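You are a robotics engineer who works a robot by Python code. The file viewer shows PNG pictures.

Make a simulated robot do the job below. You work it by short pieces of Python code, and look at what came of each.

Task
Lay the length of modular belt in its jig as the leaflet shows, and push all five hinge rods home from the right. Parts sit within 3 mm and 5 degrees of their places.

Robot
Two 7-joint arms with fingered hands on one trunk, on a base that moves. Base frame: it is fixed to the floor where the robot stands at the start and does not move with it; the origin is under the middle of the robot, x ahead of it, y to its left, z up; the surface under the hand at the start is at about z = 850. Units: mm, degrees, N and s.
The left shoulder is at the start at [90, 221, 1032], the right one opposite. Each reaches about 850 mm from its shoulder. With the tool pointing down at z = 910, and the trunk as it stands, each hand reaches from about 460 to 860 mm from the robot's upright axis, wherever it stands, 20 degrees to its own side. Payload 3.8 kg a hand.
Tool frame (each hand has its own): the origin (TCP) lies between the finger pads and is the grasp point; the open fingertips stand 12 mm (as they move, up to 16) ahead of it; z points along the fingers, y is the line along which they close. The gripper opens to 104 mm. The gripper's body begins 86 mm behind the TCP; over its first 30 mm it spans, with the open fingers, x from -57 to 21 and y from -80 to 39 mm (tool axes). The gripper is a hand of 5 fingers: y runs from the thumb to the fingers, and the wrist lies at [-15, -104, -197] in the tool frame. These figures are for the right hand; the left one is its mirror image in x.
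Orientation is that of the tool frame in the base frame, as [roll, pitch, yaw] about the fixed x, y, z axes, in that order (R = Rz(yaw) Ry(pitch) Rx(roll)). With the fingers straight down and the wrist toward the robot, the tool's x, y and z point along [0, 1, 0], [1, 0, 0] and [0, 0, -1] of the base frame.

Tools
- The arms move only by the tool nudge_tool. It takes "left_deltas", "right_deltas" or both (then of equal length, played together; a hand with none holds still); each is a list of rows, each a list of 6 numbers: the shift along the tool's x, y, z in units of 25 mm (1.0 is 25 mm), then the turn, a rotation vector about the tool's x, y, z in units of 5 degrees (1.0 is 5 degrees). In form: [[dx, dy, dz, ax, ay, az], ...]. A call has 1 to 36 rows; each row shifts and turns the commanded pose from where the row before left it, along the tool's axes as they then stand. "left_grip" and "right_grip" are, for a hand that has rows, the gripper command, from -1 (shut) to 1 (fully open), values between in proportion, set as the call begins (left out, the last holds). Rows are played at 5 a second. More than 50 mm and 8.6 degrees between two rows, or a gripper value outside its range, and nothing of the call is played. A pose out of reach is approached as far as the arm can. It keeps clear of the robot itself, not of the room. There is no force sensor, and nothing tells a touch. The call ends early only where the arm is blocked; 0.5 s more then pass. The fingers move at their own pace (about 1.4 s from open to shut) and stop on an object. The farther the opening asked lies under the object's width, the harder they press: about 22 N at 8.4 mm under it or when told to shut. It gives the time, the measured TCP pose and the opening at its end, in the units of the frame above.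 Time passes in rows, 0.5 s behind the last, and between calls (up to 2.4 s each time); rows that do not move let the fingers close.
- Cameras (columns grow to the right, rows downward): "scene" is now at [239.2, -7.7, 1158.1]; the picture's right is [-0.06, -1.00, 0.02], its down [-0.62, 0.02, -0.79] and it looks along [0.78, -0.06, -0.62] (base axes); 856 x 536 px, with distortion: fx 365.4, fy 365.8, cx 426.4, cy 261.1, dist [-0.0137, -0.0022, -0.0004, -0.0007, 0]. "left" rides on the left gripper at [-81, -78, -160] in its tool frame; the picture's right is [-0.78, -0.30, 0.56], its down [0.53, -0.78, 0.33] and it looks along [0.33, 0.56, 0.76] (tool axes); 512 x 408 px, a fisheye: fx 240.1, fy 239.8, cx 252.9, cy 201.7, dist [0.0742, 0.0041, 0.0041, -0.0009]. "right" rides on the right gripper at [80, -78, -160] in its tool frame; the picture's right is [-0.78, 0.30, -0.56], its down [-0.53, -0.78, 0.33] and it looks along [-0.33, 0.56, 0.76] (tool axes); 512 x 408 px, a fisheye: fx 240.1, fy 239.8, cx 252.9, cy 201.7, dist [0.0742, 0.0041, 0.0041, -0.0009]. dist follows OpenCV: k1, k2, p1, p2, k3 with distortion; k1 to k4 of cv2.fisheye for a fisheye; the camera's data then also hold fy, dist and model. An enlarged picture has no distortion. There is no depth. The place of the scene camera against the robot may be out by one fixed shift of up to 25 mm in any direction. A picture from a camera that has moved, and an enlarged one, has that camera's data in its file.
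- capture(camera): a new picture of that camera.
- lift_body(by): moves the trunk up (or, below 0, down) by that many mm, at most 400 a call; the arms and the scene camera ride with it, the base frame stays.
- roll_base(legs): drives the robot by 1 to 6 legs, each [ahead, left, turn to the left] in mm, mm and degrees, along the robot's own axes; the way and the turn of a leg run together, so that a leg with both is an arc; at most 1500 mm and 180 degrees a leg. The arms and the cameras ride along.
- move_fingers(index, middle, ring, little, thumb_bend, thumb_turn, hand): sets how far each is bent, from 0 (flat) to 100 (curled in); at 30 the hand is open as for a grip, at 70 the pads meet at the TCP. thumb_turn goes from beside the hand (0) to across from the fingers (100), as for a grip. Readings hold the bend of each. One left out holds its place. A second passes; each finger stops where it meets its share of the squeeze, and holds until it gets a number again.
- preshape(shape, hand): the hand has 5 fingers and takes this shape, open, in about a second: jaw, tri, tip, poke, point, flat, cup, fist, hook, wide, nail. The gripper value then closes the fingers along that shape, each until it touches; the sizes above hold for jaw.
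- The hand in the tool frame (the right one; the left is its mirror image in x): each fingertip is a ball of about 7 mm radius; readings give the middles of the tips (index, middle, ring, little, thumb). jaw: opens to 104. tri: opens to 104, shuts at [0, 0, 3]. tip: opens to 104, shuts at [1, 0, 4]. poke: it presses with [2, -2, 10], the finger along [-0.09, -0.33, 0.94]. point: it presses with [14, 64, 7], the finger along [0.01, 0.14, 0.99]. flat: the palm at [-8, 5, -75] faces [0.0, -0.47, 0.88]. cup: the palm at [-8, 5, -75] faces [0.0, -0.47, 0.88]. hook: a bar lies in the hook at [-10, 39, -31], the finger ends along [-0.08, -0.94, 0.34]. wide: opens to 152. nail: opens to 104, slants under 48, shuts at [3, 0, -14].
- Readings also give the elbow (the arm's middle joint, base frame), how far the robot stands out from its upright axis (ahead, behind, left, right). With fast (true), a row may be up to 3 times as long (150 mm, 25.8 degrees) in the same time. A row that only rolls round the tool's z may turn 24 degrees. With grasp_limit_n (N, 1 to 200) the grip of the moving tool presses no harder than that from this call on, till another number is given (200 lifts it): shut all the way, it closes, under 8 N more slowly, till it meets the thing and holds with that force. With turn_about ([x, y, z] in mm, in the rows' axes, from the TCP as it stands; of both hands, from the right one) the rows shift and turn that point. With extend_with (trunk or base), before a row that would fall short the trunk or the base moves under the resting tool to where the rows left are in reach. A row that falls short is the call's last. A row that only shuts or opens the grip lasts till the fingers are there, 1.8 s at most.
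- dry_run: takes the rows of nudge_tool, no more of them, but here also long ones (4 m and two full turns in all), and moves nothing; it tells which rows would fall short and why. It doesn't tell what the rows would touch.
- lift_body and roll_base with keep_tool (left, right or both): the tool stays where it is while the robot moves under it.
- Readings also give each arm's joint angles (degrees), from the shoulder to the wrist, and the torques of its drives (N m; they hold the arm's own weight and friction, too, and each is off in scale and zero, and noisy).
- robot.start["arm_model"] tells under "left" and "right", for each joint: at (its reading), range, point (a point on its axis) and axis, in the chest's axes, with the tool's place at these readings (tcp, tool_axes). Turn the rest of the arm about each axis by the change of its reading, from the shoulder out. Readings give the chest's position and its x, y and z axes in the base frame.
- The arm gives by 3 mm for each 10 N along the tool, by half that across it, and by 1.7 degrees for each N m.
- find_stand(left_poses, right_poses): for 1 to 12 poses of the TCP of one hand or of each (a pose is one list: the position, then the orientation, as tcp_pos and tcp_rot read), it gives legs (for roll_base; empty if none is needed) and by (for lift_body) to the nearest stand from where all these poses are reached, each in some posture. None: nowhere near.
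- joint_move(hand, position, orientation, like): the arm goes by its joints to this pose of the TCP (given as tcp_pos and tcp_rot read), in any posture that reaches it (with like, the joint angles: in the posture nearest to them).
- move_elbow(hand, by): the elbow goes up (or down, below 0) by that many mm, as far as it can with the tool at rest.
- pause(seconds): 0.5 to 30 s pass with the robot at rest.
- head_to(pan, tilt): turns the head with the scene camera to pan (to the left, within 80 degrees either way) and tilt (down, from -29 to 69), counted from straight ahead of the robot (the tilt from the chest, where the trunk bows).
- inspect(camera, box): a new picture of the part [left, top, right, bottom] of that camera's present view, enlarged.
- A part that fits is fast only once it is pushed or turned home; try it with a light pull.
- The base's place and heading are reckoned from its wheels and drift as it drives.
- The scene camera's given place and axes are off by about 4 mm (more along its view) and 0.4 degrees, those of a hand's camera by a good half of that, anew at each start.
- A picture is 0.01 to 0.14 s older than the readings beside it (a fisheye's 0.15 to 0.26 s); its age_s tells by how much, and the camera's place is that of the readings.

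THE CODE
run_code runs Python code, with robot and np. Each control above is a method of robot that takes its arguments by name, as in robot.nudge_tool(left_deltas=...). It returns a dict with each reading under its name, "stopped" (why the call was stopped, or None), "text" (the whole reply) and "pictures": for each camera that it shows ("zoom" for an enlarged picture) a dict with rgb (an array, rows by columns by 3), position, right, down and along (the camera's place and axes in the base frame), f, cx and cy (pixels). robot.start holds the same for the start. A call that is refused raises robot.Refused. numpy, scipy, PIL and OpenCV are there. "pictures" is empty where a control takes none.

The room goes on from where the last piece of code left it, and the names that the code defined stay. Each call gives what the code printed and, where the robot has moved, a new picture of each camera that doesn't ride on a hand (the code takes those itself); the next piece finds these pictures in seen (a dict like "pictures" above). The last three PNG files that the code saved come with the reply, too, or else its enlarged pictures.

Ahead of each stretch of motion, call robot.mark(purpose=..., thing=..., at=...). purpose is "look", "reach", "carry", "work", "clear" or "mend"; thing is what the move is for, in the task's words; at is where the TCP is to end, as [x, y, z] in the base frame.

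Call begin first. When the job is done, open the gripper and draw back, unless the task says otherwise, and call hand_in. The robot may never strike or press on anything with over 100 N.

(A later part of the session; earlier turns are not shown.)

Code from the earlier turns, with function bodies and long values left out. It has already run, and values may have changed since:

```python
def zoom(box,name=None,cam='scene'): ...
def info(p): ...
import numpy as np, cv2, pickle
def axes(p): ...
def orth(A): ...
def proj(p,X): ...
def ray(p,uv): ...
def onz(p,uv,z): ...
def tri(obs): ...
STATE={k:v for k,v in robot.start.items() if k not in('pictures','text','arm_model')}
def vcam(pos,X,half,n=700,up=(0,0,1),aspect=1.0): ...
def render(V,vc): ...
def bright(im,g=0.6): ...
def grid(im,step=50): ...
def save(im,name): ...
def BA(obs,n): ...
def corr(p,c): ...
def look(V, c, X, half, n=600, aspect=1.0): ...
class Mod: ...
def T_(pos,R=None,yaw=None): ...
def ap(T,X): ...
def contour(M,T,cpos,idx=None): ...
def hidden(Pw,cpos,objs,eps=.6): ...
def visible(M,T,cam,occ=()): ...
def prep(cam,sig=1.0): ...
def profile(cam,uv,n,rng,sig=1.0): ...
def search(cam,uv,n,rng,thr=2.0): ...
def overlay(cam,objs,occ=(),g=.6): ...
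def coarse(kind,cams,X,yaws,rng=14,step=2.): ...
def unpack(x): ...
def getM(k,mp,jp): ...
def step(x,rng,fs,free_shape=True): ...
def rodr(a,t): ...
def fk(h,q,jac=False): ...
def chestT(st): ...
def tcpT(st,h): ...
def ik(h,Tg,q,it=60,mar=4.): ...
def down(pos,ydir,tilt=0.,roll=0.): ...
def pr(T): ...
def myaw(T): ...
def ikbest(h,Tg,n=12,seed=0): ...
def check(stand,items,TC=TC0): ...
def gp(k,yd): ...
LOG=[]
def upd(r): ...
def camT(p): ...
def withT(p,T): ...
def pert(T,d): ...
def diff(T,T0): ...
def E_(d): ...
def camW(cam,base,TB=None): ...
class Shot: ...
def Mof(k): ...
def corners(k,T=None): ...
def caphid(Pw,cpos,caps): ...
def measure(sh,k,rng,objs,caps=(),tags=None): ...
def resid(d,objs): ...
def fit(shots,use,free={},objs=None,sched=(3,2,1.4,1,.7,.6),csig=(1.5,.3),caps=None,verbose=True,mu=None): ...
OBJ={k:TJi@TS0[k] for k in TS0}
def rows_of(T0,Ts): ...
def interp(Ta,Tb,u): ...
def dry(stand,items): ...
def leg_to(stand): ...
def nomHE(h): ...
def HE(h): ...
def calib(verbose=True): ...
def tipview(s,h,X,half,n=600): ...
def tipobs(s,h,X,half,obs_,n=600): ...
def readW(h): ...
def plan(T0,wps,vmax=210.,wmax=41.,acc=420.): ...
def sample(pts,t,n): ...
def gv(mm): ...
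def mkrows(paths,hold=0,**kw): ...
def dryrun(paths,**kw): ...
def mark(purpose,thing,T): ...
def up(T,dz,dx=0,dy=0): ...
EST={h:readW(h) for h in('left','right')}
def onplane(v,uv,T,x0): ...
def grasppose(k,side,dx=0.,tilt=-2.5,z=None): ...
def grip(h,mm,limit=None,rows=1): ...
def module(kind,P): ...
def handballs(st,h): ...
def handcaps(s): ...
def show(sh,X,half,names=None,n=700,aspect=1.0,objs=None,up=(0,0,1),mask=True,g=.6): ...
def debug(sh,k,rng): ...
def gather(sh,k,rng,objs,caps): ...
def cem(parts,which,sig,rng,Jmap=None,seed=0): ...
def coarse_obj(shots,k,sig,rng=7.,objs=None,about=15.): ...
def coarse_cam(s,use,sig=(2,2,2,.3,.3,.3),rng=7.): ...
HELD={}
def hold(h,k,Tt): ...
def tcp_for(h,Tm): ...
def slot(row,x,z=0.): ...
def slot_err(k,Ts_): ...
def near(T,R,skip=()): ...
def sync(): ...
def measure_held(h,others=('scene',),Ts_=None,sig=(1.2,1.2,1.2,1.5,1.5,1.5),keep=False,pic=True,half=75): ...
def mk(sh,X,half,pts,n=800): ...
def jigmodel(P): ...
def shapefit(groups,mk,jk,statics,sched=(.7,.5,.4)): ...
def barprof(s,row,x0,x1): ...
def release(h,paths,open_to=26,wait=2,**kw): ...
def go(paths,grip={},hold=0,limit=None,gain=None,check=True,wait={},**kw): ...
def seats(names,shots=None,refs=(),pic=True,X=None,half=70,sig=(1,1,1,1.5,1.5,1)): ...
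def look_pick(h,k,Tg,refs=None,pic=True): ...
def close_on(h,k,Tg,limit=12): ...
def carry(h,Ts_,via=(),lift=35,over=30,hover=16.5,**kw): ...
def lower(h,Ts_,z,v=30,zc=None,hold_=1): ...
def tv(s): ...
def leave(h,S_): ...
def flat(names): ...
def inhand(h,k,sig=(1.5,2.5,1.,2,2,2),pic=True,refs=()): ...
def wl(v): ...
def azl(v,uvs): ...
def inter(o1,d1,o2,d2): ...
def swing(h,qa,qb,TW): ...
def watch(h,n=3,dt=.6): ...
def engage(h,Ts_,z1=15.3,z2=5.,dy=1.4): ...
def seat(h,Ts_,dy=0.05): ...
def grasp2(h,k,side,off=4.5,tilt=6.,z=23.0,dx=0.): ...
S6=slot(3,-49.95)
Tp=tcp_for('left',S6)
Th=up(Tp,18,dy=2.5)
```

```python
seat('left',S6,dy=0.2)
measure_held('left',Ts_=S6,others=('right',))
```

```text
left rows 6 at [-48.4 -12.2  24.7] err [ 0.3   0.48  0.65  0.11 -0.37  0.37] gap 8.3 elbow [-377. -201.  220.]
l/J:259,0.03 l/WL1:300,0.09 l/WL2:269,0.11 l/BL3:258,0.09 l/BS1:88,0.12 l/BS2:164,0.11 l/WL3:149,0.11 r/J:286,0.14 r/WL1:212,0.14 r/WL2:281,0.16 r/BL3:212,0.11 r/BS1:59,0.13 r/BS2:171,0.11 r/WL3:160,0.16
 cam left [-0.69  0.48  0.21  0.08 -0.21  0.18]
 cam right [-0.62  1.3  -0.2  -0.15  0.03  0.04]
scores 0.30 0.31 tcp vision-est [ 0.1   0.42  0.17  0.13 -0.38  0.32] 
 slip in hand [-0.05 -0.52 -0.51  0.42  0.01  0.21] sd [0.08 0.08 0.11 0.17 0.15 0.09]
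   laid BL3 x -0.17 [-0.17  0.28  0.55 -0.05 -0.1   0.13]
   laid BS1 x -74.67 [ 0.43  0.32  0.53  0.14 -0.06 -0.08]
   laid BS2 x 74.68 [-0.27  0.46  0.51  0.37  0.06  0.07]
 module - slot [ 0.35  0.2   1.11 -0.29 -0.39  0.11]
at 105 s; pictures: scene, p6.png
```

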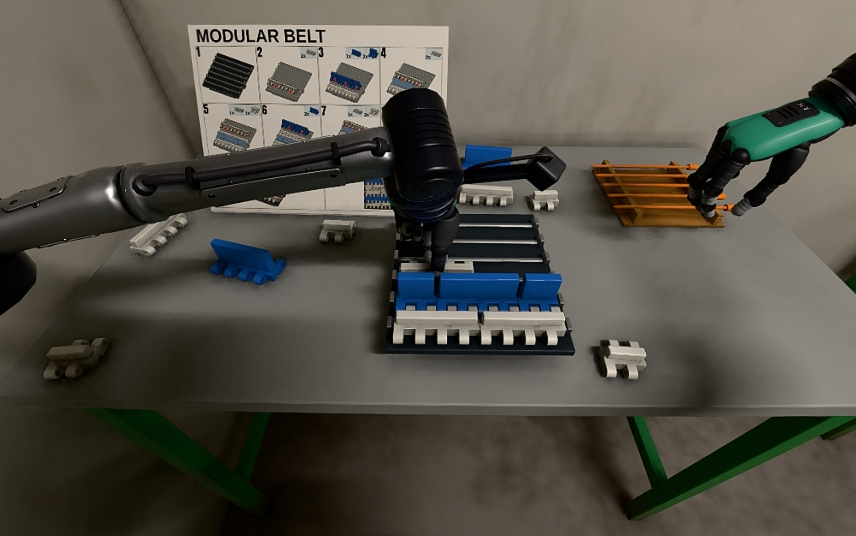

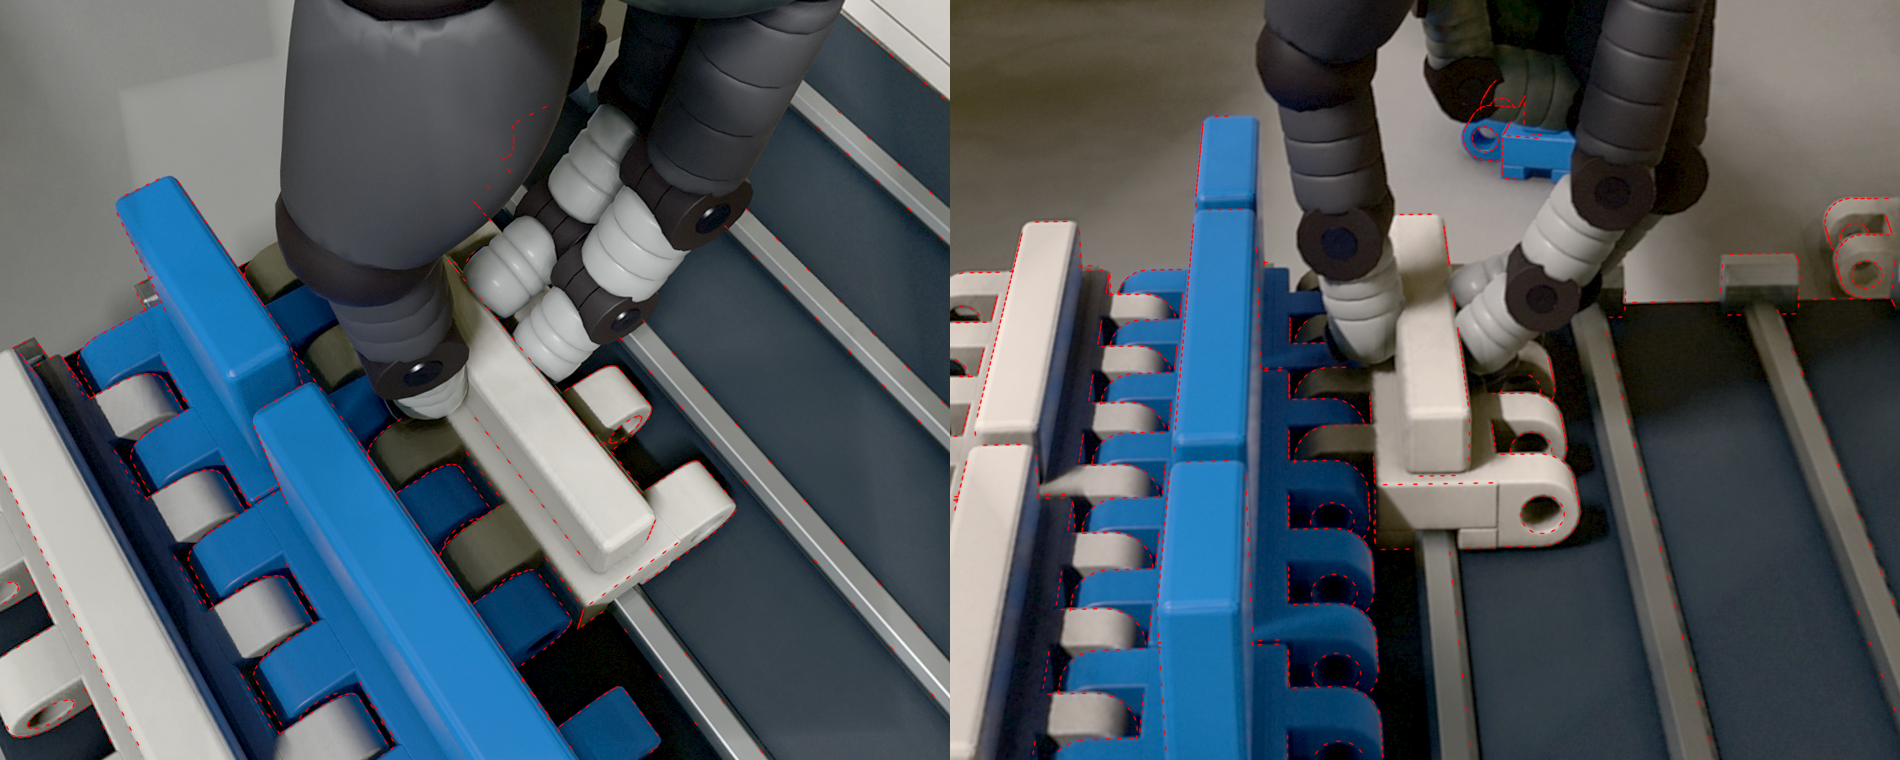

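```python
import inspect as _I, types
names=[n for n,v in globals().items() if isinstance(v,(types.FunctionType,type)) and not n.startswith('_')]
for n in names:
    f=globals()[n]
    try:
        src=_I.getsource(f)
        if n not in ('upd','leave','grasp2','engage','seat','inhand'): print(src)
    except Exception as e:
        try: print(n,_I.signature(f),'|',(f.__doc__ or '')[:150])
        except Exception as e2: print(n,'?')
print({k:v for k,v in STATE.items() if 'torq' not in k})
for k in OBJ: print(k,pr(OBJ[k]) if callable(pr) else '')
```

```text
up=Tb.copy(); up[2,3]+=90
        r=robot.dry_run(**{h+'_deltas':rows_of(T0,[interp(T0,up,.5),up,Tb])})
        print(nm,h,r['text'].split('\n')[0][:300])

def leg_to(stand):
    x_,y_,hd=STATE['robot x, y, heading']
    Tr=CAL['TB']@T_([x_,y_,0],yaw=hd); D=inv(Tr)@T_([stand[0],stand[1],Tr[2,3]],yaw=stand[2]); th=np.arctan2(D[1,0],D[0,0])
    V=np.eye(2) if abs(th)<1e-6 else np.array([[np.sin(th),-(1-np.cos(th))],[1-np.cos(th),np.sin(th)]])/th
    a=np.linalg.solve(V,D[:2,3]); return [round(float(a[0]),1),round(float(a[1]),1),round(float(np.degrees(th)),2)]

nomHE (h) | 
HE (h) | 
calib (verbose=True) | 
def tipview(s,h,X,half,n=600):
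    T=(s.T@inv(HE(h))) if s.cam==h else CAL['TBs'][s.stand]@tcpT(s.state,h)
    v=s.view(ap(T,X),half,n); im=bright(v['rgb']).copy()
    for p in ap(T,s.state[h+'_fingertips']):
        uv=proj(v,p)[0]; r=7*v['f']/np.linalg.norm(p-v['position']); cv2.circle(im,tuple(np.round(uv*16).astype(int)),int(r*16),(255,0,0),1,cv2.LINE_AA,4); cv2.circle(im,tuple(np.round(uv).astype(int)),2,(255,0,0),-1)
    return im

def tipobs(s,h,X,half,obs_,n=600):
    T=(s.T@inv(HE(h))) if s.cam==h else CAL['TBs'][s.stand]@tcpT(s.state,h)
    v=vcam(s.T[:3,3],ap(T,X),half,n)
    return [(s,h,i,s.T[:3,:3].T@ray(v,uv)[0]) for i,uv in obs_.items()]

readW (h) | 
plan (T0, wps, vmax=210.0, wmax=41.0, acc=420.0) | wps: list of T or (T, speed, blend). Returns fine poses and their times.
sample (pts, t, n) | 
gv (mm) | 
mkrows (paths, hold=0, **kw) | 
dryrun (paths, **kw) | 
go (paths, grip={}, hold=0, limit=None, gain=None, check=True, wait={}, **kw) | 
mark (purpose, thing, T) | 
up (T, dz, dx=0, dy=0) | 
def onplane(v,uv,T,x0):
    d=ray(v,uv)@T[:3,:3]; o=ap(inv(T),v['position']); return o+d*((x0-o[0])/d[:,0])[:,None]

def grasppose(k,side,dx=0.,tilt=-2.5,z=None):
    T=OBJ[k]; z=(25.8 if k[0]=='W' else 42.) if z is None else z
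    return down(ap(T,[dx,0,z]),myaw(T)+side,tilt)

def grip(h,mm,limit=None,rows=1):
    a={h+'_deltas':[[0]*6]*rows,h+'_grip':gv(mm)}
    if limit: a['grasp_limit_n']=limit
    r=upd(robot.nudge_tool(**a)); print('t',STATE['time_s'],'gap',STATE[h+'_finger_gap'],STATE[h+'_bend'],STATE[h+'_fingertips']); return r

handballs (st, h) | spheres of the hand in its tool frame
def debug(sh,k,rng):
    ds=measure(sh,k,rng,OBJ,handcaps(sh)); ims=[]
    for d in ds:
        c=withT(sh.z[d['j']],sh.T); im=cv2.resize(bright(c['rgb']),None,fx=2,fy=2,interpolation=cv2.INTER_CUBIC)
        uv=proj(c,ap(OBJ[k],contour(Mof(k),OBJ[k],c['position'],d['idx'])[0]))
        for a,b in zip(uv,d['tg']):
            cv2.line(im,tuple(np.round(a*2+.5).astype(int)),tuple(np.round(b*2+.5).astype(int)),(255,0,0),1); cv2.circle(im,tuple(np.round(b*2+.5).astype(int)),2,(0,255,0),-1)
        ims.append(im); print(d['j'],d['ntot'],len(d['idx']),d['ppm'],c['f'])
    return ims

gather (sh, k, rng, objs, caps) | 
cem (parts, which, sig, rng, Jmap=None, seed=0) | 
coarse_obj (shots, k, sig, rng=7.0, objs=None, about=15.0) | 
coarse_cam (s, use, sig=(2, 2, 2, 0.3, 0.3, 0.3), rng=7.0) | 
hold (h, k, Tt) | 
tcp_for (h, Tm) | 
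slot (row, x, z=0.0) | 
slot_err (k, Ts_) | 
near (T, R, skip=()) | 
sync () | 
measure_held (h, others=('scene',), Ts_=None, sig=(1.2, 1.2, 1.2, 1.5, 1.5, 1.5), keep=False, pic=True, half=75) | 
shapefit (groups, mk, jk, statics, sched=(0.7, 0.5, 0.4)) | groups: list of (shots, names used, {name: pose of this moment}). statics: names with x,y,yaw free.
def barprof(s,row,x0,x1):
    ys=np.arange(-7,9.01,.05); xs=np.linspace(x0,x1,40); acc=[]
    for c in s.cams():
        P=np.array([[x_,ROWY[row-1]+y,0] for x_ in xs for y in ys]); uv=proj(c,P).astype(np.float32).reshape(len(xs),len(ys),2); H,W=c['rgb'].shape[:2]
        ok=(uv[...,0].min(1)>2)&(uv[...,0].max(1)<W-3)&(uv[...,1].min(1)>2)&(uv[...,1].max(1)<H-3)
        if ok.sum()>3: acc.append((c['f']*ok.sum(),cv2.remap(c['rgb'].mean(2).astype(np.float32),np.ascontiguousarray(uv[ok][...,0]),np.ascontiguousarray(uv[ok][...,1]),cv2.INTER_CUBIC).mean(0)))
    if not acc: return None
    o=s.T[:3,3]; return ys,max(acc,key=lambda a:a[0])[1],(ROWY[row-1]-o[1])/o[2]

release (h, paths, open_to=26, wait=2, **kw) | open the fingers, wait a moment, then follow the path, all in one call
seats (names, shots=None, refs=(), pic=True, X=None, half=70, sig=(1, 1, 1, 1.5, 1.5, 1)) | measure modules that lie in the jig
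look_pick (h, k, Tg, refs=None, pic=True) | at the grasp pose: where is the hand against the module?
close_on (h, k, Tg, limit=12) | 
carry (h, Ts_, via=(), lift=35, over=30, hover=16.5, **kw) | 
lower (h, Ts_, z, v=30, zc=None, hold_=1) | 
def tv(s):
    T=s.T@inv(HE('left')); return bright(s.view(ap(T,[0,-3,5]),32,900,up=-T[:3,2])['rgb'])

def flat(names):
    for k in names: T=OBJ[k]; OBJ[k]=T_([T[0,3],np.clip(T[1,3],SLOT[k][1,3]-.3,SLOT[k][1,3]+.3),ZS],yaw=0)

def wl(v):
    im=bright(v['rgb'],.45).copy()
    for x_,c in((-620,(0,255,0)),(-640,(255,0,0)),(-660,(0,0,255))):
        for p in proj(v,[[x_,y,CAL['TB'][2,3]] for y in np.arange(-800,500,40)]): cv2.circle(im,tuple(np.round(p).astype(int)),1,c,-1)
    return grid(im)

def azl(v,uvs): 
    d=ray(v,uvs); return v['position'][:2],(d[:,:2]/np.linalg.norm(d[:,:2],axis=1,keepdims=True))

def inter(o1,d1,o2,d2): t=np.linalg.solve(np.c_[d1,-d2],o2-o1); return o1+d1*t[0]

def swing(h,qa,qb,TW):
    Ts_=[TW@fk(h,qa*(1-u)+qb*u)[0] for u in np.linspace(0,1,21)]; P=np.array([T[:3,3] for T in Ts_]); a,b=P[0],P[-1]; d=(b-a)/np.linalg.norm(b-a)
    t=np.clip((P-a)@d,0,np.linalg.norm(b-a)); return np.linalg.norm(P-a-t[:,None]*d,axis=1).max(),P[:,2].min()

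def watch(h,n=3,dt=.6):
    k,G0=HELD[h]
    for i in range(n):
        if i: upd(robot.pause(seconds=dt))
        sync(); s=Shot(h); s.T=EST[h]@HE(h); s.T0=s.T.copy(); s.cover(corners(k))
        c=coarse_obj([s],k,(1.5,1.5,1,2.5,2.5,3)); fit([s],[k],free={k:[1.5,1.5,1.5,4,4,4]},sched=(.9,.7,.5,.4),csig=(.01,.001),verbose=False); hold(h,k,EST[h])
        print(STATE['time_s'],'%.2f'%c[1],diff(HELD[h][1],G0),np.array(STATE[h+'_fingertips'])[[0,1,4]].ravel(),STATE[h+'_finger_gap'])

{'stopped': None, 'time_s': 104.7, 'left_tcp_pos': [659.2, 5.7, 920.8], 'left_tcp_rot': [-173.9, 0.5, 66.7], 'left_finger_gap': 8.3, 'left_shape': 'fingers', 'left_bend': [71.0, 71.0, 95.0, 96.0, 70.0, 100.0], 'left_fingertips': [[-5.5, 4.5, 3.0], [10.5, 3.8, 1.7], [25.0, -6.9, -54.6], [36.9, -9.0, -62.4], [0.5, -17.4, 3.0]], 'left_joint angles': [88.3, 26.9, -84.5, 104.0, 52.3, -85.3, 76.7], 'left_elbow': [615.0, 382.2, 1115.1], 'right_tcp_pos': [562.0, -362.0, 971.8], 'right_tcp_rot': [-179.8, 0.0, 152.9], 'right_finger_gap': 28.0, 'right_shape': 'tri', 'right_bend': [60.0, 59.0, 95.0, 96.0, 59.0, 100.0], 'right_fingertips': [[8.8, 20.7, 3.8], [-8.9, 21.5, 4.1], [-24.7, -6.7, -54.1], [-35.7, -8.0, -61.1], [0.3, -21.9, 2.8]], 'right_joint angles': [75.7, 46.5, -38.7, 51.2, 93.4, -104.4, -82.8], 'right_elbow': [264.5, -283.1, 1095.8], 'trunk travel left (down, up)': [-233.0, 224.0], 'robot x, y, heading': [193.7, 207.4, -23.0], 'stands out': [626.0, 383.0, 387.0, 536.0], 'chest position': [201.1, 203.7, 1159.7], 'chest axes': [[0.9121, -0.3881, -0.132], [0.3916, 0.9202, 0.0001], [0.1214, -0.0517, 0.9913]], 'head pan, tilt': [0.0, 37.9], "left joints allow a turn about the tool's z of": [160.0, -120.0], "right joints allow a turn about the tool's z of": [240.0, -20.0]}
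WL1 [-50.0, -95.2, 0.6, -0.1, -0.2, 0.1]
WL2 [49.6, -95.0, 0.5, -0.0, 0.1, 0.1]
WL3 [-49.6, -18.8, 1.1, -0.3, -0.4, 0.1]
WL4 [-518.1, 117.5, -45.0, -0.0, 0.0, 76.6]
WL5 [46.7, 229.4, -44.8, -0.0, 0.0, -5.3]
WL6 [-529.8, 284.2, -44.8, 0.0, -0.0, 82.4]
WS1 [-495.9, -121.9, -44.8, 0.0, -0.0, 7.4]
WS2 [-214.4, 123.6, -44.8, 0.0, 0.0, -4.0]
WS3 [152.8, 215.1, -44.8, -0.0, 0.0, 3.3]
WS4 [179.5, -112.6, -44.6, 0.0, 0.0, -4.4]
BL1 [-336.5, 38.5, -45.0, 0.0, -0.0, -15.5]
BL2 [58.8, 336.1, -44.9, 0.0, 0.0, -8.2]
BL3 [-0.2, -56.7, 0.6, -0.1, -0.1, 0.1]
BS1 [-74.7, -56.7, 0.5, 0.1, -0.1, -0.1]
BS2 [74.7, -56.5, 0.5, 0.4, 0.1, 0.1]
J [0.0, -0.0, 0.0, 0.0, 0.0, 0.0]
at 105 s; pictures: none, as the robot has not moved
```

```python
from PIL import Image
r=robot.capture(camera='scene'); Image.fromarray(r['pictures']['scene']['rgb']).resize((1712,1072),Image.LANCZOS).save('c1_scene.png')
r=robot.capture(camera='left'); a=r['pictures']['left']['rgb']
r=robot.capture(camera='right'); b=r['pictures']['right']['rgb']
Image.fromarray(np.hstack([a,b])).resize((1536,612),Image.LANCZOS).save('c1_hands.png')
```

```text
at 105 s; pictures: c1_scene.png, c1_hands.png
```

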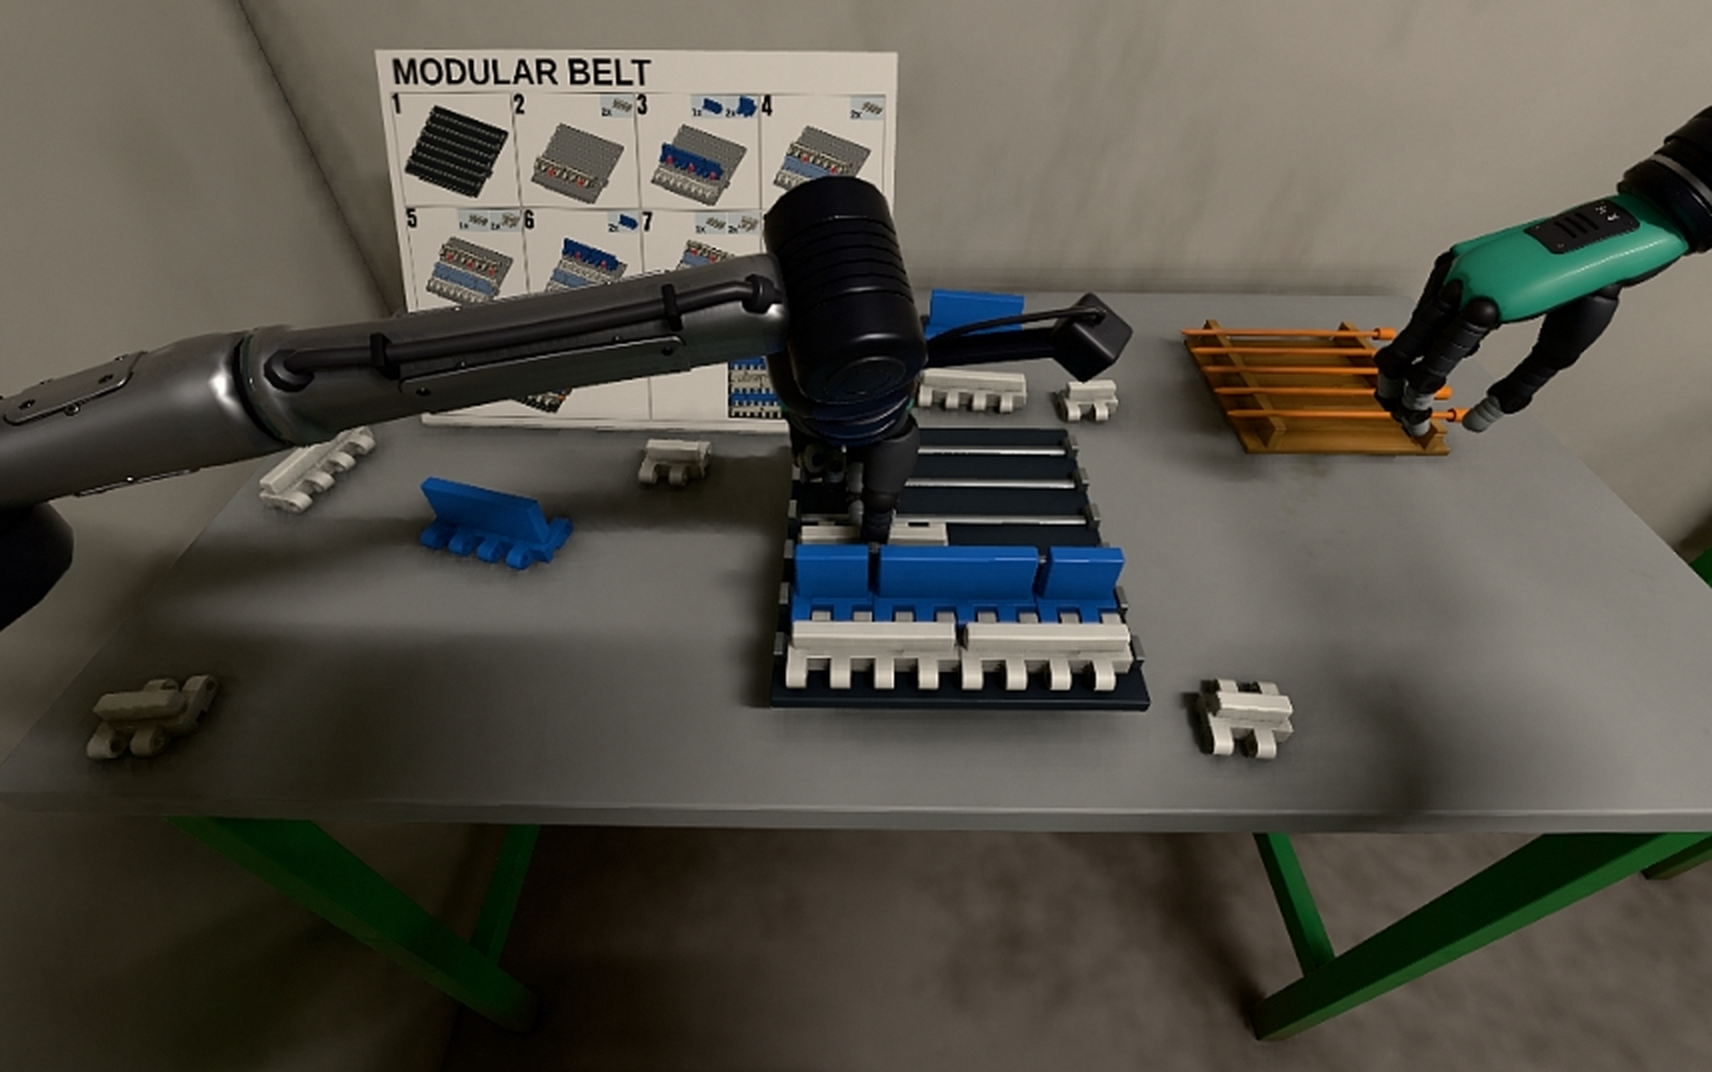

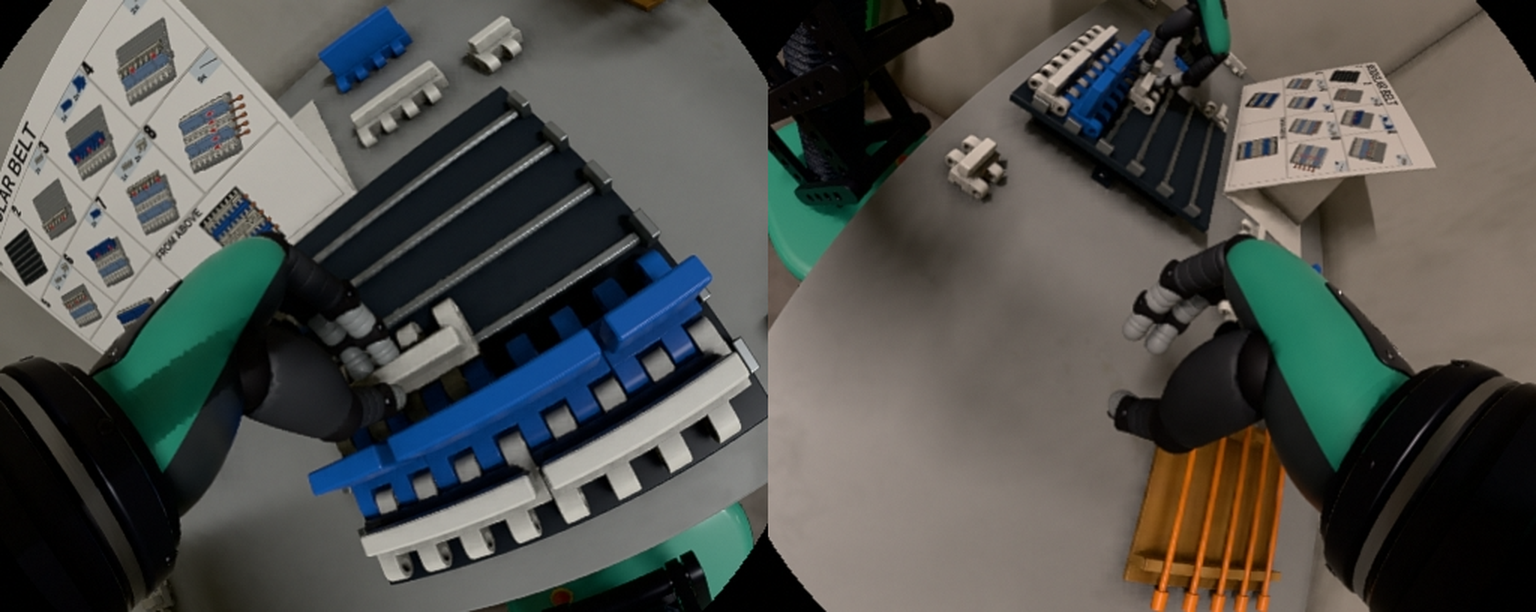

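```python
import dis
def dec(f):
    """rough postfix listing"""
    out=[];line=None
    for i in dis.get_instructions(f):
        if i.opname in('RESUME','PUSH_NULL','PRECALL','CACHE','COPY_FREE_VARS','MAKE_CELL','EXTENDED_ARG','KW_NAMES','NOT_TAKEN'): continue
        ln=i.positions.lineno if hasattr(i,'positions') and i.positions else i.starts_line
        if ln!=line and ln is not None: out.append('\n'); line=ln
        o=i.opname; a=str(i.argrepr).replace('NULL + ','').replace(' + NULL','').replace('NULL|self + ','').replace(' + NULL|self','')
        if 'code object' in a: a='<fn>'
        if o.startswith('LOAD_ATTR') or o.startswith('LOAD_METHOD'): out.append('.'+a)
        elif o.startswith('LOAD'): out.append(a)
        elif o.startswith('STORE_FAST') or o.startswith('STORE_DEREF') or o.startswith('STORE_GLOBAL'): out.append('->'+a+';')
        elif o.startswith('CALL'): out.append('(%s)'%i.arg)
        elif o=='BINARY_SUBSCR': out.append('[]')
        elif o=='STORE_SUBSCR': out.append('[]=;')
        elif o in('BINARY_OP','COMPARE_OP'): out.append(a)
        elif o.startswith('BUILD'): out.append(o[6].lower()+str(i.arg))
        elif o.startswith('POP_JUMP'): out.append('if?')
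        else: out.append(o.lower()[:7])
    return ' '.join(out)
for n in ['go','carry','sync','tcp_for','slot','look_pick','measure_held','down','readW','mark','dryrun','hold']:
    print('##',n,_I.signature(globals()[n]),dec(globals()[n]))
```

```text
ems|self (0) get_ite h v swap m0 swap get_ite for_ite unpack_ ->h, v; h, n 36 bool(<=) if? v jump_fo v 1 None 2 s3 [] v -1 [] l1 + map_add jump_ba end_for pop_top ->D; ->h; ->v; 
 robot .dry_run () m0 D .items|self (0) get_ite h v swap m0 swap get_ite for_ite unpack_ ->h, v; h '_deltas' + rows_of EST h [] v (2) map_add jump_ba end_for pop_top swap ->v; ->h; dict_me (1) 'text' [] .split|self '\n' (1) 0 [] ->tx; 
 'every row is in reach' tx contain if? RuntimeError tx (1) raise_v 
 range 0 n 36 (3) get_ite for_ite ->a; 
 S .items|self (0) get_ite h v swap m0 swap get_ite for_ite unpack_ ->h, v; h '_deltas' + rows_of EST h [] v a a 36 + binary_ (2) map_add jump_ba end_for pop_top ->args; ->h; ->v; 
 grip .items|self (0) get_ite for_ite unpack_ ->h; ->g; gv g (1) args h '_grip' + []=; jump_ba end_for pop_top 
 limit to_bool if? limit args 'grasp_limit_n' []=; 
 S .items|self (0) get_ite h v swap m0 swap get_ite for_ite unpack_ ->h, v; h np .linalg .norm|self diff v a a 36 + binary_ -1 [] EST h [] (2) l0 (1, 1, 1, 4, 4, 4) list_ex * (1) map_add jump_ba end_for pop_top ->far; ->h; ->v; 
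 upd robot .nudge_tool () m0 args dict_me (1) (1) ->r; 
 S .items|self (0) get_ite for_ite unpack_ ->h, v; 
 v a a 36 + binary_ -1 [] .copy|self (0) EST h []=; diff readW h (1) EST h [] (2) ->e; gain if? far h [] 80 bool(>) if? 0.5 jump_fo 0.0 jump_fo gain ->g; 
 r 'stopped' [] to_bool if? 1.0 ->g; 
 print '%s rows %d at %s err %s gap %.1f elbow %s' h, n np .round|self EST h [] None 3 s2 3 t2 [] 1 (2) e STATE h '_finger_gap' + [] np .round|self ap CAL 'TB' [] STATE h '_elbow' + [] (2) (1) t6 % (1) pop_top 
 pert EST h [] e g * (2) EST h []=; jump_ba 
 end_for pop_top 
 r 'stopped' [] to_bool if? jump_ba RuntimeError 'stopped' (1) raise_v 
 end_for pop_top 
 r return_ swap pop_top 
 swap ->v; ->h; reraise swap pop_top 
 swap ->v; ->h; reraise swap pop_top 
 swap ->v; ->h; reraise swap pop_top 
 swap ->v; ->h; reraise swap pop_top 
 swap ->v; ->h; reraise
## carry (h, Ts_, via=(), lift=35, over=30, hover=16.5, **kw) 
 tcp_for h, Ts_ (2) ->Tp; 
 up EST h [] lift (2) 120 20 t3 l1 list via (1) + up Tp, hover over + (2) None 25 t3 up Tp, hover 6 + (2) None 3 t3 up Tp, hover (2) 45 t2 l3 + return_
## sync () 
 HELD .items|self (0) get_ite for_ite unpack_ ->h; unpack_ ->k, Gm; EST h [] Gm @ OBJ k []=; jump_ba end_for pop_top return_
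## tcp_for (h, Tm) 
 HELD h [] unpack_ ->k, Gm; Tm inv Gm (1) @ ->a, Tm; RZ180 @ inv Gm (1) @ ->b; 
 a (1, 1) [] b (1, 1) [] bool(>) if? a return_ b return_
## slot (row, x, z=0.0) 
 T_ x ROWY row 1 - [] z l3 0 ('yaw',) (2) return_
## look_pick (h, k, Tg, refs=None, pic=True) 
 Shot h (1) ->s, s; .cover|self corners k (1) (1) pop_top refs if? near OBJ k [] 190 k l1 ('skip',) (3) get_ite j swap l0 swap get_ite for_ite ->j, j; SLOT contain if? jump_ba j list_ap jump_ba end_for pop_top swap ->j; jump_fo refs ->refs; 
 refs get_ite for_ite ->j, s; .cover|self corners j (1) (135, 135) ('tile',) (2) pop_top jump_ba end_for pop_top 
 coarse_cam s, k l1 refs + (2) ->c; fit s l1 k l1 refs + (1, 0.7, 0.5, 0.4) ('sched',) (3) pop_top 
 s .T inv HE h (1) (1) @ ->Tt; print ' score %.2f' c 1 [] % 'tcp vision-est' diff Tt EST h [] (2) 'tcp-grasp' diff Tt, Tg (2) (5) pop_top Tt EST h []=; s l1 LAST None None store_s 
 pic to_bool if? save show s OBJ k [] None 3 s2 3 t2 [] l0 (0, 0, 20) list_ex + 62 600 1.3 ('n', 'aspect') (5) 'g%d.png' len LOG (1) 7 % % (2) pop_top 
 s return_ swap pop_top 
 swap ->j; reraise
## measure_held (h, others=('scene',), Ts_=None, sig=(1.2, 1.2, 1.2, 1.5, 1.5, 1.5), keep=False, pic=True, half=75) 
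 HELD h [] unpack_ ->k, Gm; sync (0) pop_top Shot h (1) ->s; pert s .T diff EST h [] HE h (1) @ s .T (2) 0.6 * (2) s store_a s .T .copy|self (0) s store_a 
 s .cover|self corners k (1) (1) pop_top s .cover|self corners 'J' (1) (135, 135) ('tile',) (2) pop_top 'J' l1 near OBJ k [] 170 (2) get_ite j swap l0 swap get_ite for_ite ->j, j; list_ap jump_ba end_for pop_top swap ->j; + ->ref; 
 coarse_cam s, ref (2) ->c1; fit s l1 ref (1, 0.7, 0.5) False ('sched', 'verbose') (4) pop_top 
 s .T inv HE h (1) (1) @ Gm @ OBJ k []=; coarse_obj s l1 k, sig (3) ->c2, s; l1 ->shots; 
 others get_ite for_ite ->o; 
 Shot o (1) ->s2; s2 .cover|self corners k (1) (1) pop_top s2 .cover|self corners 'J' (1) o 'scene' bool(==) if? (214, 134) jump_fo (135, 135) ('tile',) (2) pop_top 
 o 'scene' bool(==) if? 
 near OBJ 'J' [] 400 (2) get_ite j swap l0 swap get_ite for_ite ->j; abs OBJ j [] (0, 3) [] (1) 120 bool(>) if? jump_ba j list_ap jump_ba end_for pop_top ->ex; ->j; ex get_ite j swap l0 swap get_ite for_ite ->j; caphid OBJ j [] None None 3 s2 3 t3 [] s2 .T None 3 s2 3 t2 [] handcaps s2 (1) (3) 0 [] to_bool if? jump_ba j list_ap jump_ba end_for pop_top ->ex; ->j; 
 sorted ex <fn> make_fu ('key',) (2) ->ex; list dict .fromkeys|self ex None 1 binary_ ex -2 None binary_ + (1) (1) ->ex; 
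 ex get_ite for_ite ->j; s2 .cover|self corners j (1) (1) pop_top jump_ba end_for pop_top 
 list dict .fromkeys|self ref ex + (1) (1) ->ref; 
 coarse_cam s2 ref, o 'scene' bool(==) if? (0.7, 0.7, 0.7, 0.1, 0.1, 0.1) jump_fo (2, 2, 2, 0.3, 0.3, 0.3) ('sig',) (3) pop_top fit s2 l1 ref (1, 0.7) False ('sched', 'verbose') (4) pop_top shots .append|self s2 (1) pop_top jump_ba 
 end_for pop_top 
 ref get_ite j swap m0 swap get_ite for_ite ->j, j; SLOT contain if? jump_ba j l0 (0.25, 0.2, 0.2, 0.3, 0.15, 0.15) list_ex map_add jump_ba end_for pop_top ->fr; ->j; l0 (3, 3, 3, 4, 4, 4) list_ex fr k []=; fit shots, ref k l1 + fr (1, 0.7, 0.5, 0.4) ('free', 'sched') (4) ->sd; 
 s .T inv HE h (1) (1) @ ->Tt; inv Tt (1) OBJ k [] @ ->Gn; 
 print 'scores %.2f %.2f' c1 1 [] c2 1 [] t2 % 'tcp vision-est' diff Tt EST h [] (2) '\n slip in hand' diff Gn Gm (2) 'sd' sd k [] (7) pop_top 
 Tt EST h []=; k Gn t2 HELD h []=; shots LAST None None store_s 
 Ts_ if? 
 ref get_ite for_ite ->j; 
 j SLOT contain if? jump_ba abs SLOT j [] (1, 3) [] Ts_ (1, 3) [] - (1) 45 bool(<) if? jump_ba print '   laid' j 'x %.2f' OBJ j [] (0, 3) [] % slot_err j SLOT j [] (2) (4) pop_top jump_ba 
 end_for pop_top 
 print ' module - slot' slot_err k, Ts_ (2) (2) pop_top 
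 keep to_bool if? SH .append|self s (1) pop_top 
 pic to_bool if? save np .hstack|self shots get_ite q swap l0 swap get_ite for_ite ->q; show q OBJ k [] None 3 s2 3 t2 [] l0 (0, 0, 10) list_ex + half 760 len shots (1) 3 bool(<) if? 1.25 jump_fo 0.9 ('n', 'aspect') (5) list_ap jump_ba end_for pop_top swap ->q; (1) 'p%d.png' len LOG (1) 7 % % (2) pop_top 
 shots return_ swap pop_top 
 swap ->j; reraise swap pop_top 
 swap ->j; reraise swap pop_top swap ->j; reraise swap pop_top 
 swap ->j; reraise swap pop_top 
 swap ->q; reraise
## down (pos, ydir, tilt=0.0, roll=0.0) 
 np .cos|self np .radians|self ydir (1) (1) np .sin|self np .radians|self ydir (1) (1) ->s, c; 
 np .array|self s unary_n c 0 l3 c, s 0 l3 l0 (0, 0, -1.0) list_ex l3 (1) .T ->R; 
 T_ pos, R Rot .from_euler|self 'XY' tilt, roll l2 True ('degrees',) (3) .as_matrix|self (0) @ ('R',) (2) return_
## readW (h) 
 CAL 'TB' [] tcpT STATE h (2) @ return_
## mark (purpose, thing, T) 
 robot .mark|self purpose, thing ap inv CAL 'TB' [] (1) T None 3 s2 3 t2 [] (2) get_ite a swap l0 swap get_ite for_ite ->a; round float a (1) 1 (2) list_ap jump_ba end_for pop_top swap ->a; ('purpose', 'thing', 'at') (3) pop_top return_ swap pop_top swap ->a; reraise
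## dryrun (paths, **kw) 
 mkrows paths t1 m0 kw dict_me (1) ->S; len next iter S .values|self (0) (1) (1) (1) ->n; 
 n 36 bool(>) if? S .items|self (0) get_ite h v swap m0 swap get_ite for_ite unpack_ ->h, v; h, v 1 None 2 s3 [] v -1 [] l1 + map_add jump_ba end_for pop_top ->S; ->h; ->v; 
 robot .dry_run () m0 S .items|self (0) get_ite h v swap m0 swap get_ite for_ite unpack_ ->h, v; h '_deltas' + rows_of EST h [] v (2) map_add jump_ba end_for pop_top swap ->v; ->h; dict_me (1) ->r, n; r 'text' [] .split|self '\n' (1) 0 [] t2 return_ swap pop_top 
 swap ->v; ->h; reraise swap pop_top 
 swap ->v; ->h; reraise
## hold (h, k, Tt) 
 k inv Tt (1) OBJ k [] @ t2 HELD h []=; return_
at 105 s; pictures: none, as the robot has not moved
```

```python
def mf(h,**kw):
    r=upd(robot.move_fingers(hand=h,**kw)); print('t',STATE['time_s'],'gap',STATE[h+'_finger_gap'],STATE[h+'_bend'],np.array(STATE[h+'_fingertips'])[[0,1,4]].tolist()); return r
mark('clear','white long module of row 3',up(EST['left'],60))
mf('left',index=65,middle=65,thumb_bend=59)
leave('left',S6)
G5=grasp2('left','WL4',90)
print(pr(G5),pr(EST['left']))
pathA=[(up(EST['left'],42,dy=1),110,12),(down([-130,20,105],100,5),None,60),(up(G5,75),None,25),(up(G5,22),None,3),(G5,55)]
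print(dryrun({'left':pathA}))
s=Shot('right'); save(bright(s.view([-50,-30,35],60,900)['rgb']),'c2.png')
```

```text
t 106.1 gap 23.2 [65.0, 66.0, 95.0, 96.0, 58.0, 100.0] [[-5.9, 14.2, 4.2], [10.7, 13.6, 3.4], [1.1, -24.0, 3.3]]
[-530.1, 122.7, -21.6, -174.0, 0.0, -103.4] [-48.3, -11.8, 24.8, -173.9, 0.5, 179.9]
(19, 'every row is in reach')
at 106 s; pictures: scene, c2.png
```

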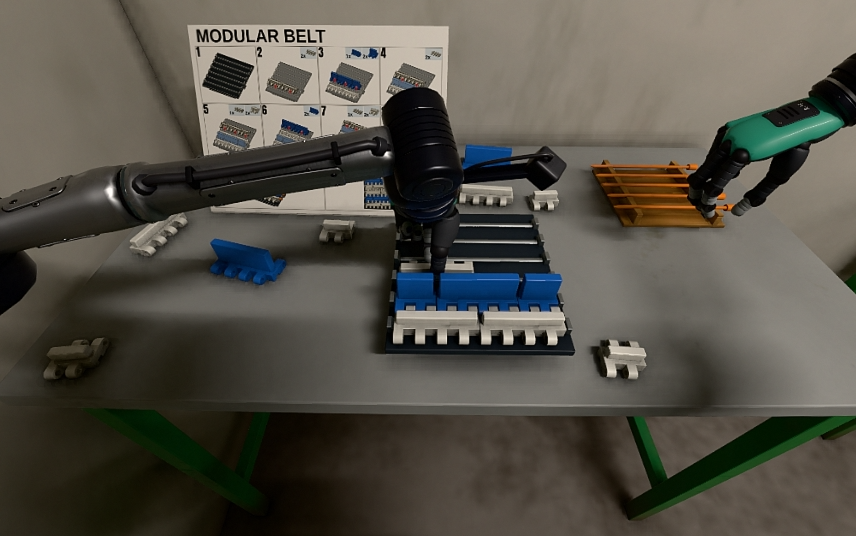

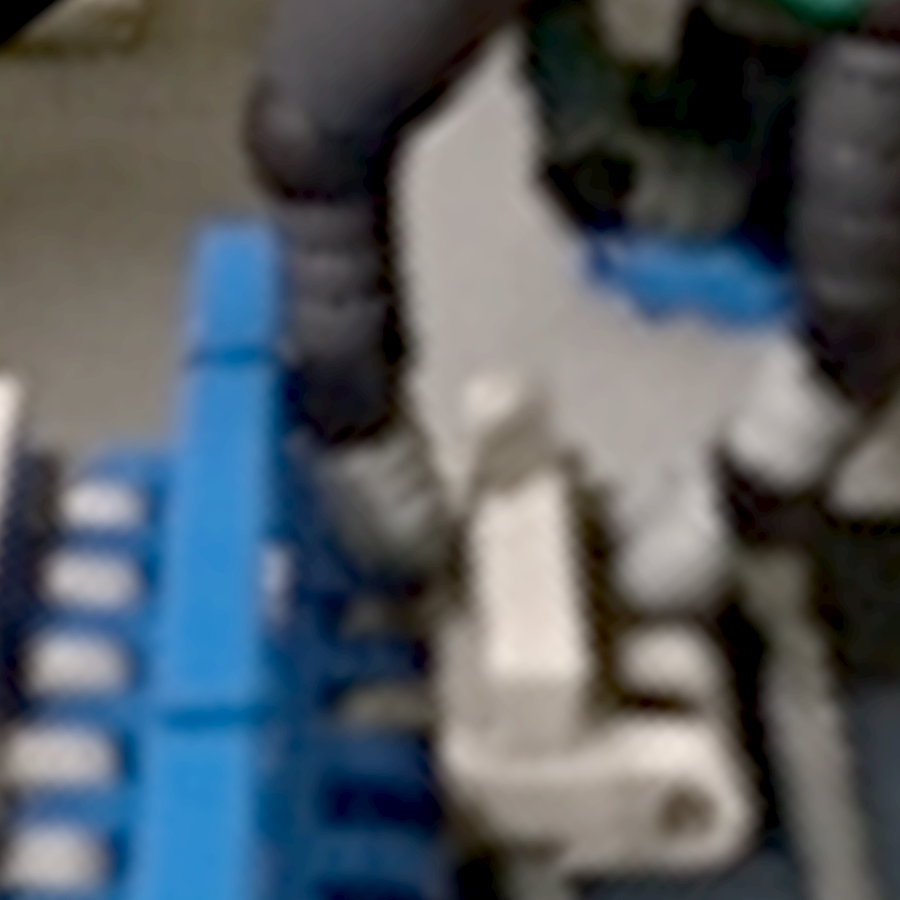

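```python
mark('reach','white long module for row 3',G5)
pathA=[(up(EST['left'],5,dy=2.8),40,2),(up(EST['left'],45,dy=3.5),120,14),(down([-140,25,100],102,5),None,60),(up(G5,75),None,30),(up(G5,24),90)]
go({'left':pathA},hold=1,limit=12)
mf('left',index=72,middle=72,thumb_bend=48)
s=look_pick('left','WL4',up(G5,24))
print(pr(OBJ['WL4']))
```

```text
left rows 19 at [-530.1  122.7    2.4] err [ 0.08 -0.02 -0.48 -0.07  0.12 -0.04] gap 22.0 elbow [-449. -241.  223.]
t 111.2 gap 25.9 [72.0, 72.0, 95.0, 96.0, 52.0, 100.0] [[-5.7, 3.5, 2.1], [11.0, 3.4, -0.7], [5.9, -36.8, 2.7]]
l/WL4:270,0.10 l/WL6:359,0.09
 cam left [-0.2  -0.6  -0.48  0.02 -0.1  -0.2 ]
 score 0.31 tcp vision-est [ 0.09  0.59 -0.32 -0.14  0.07 -0.1 ] tcp-grasp [ 0.14  0.58 -0.56 -0.17  0.13 -0.12]
[-518.1, 117.5, -45.0, -0.0, 0.0, 76.6]
at 111 s; pictures: scene, g2.png
```

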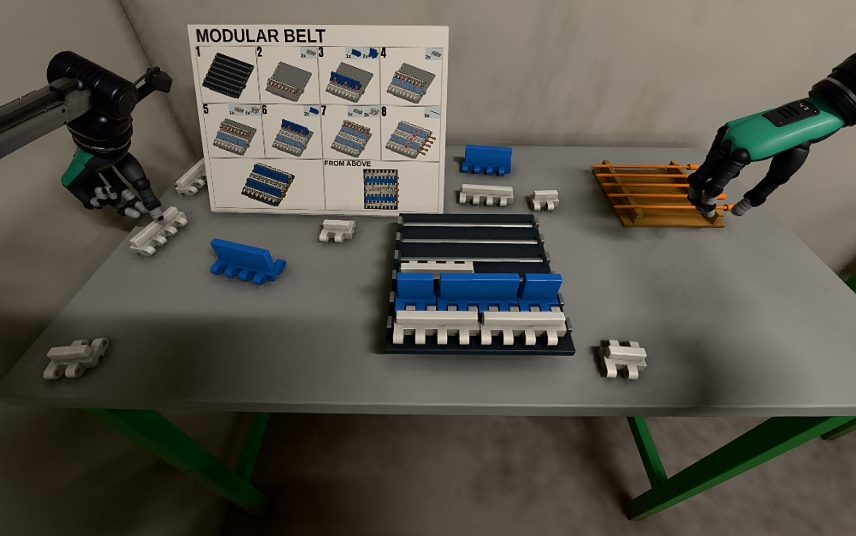

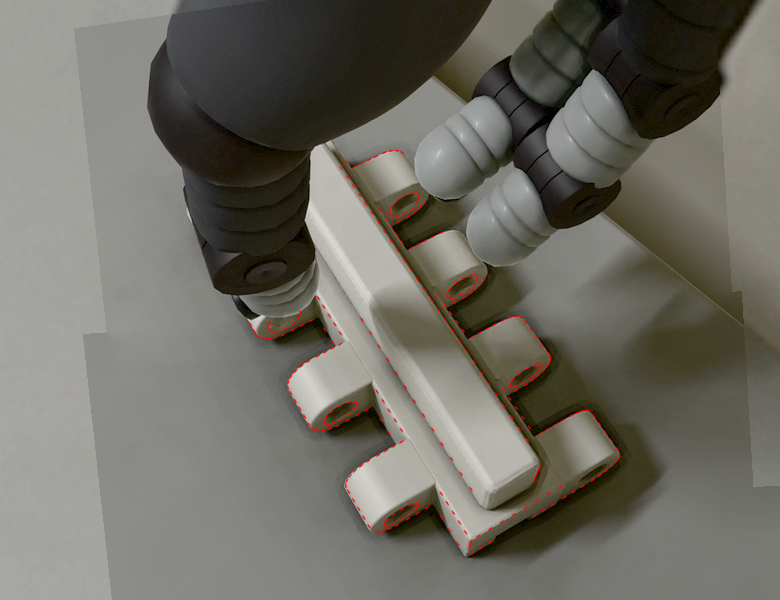

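```python
for L in LOG[-14:]:
    print(L['time_s'],L['left_bend'],np.array(L['left_fingertips'])[[0,1,4]].tolist(),L['left_shape'])
r=upd(robot.capture(camera='left')); print(STATE['time_s'],STATE['left_bend'],STATE['left_fingertips'])
```

```text
82.5 [60.0, 60.0, 95.0, 96.0, 58.0, 100.0] [[-9.4, 20.3, 4.3], [7.6, 20.9, 2.5], [-0.1, -21.9, 2.6]] tri
86.0 [60.0, 60.0, 95.0, 96.0, 58.0, 100.0] [[-9.4, 20.3, 4.3], [7.6, 20.9, 2.5], [-0.1, -21.9, 2.6]] tri
87.9 [60.0, 60.0, 95.0, 96.0, 58.0, 100.0] [[-9.4, 20.3, 4.3], [7.6, 20.9, 2.5], [-0.1, -21.9, 2.6]] tri
92.9 [60.0, 60.0, 95.0, 96.0, 58.0, 100.0] [[-9.4, 20.3, 4.3], [7.6, 20.9, 2.5], [-0.1, -21.9, 2.6]] tri
94.2 [72.0, 72.0, 95.0, 96.0, 58.0, 100.0] [[-6.5, 2.1, 1.1], [11.0, 3.5, -0.3], [2.2, -35.8, 2.8]] fingers
95.4 [72.0, 72.0, 95.0, 96.0, 58.0, 100.0] [[-6.5, 2.1, 1.1], [11.0, 3.5, -0.3], [2.2, -35.8, 2.8]] fingers
96.5 [72.0, 72.0, 95.0, 96.0, 58.0, 100.0] [[-6.5, 2.1, 1.1], [11.0, 3.5, -0.3], [2.2, -35.8, 2.8]] fingers
97.9 [71.0, 71.0, 95.0, 96.0, 69.0, 100.0] [[-4.6, 5.2, 3.5], [10.2, 4.8, 0.6], [1.9, -17.5, 3.4]] fingers
101.9 [71.0, 71.0, 95.0, 96.0, 70.0, 100.0] [[-5.9, 5.2, 2.2], [10.5, 3.8, 1.7], [0.5, -17.4, 3.0]] fingers
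103.4 [71.0, 71.0, 95.0, 96.0, 70.0, 100.0] [[-5.9, 5.2, 2.2], [10.5, 3.8, 1.7], [0.5, -17.4, 3.0]] fingers
104.7 [71.0, 71.0, 95.0, 96.0, 70.0, 100.0] [[-5.5, 4.5, 3.0], [10.5, 3.8, 1.7], [0.5, -17.4, 3.0]] fingers
106.1 [65.0, 66.0, 95.0, 96.0, 58.0, 100.0] [[-5.9, 14.2, 4.2], [10.7, 13.6, 3.4], [1.1, -24.0, 3.3]] fingers
110.3 [65.0, 65.0, 95.0, 96.0, 59.0, 100.0] [[-5.9, 14.2, 4.2], [11.0, 13.3, 3.8], [2.6, -22.6, 2.8]] fingers
111.2 [72.0, 72.0, 95.0, 96.0, 52.0, 100.0] [[-5.7, 3.5, 2.1], [11.0, 3.4, -0.7], [5.9, -36.8, 2.7]] fingers
111.2 [72.0, 72.0, 95.0, 96.0, 52.0, 100.0] [[-5.7, 3.5, 2.1], [11.0, 3.4, -0.7], [25.0, -6.9, -54.6], [36.9, -9.0, -62.4], [5.9, -36.8, 2.7]]
at 111 s; pictures: none, as the robot has not moved
```

```python
def pinch(h,k,off=4.5,**kw):
    mf(h,thumb_bend=72)
    yd=EST[h][:3,1]*[1,1,0]; yd/=np.linalg.norm(yd); OBJ[k]=OBJ[k].copy(); OBJ[k][:3,3]+=yd*off
    inhand(h,k,sig=(2,2,1,2,2,3),**kw)
go({'left':[(G5,60)]},hold=1,limit=12)
pinch('left','WL4')
print(pr(OBJ['WL4']))
```

```text
left rows 4 at [-530.1  122.7  -21.6] err [-0.84 -0.41  0.72 -0.17  0.14 -0.04] gap 25.6 elbow [-446. -240.  214.]
t 113.4 gap 9.6 [71.0, 71.0, 95.0, 96.0, 70.0, 100.0] [[-5.2, 4.0, 2.9], [10.8, 3.9, 1.6], [2.8, -18.5, 4.9]]
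l/WL4:203,0.07
 cam left [-0. -0.  0. -0.  0. -0.]
 score 0.30 moved [-0.71  1.23 -1.51  0.3   0.05 -0.05] in hand [ 1.17 -4.67 25.57] [71.0, 71.0, 95.0, 96.0, 70.0, 100.0]
[-523.2, 119.8, -46.6, 0.1, -0.3, 76.5]
at 113 s; pictures: scene, h5.png
```

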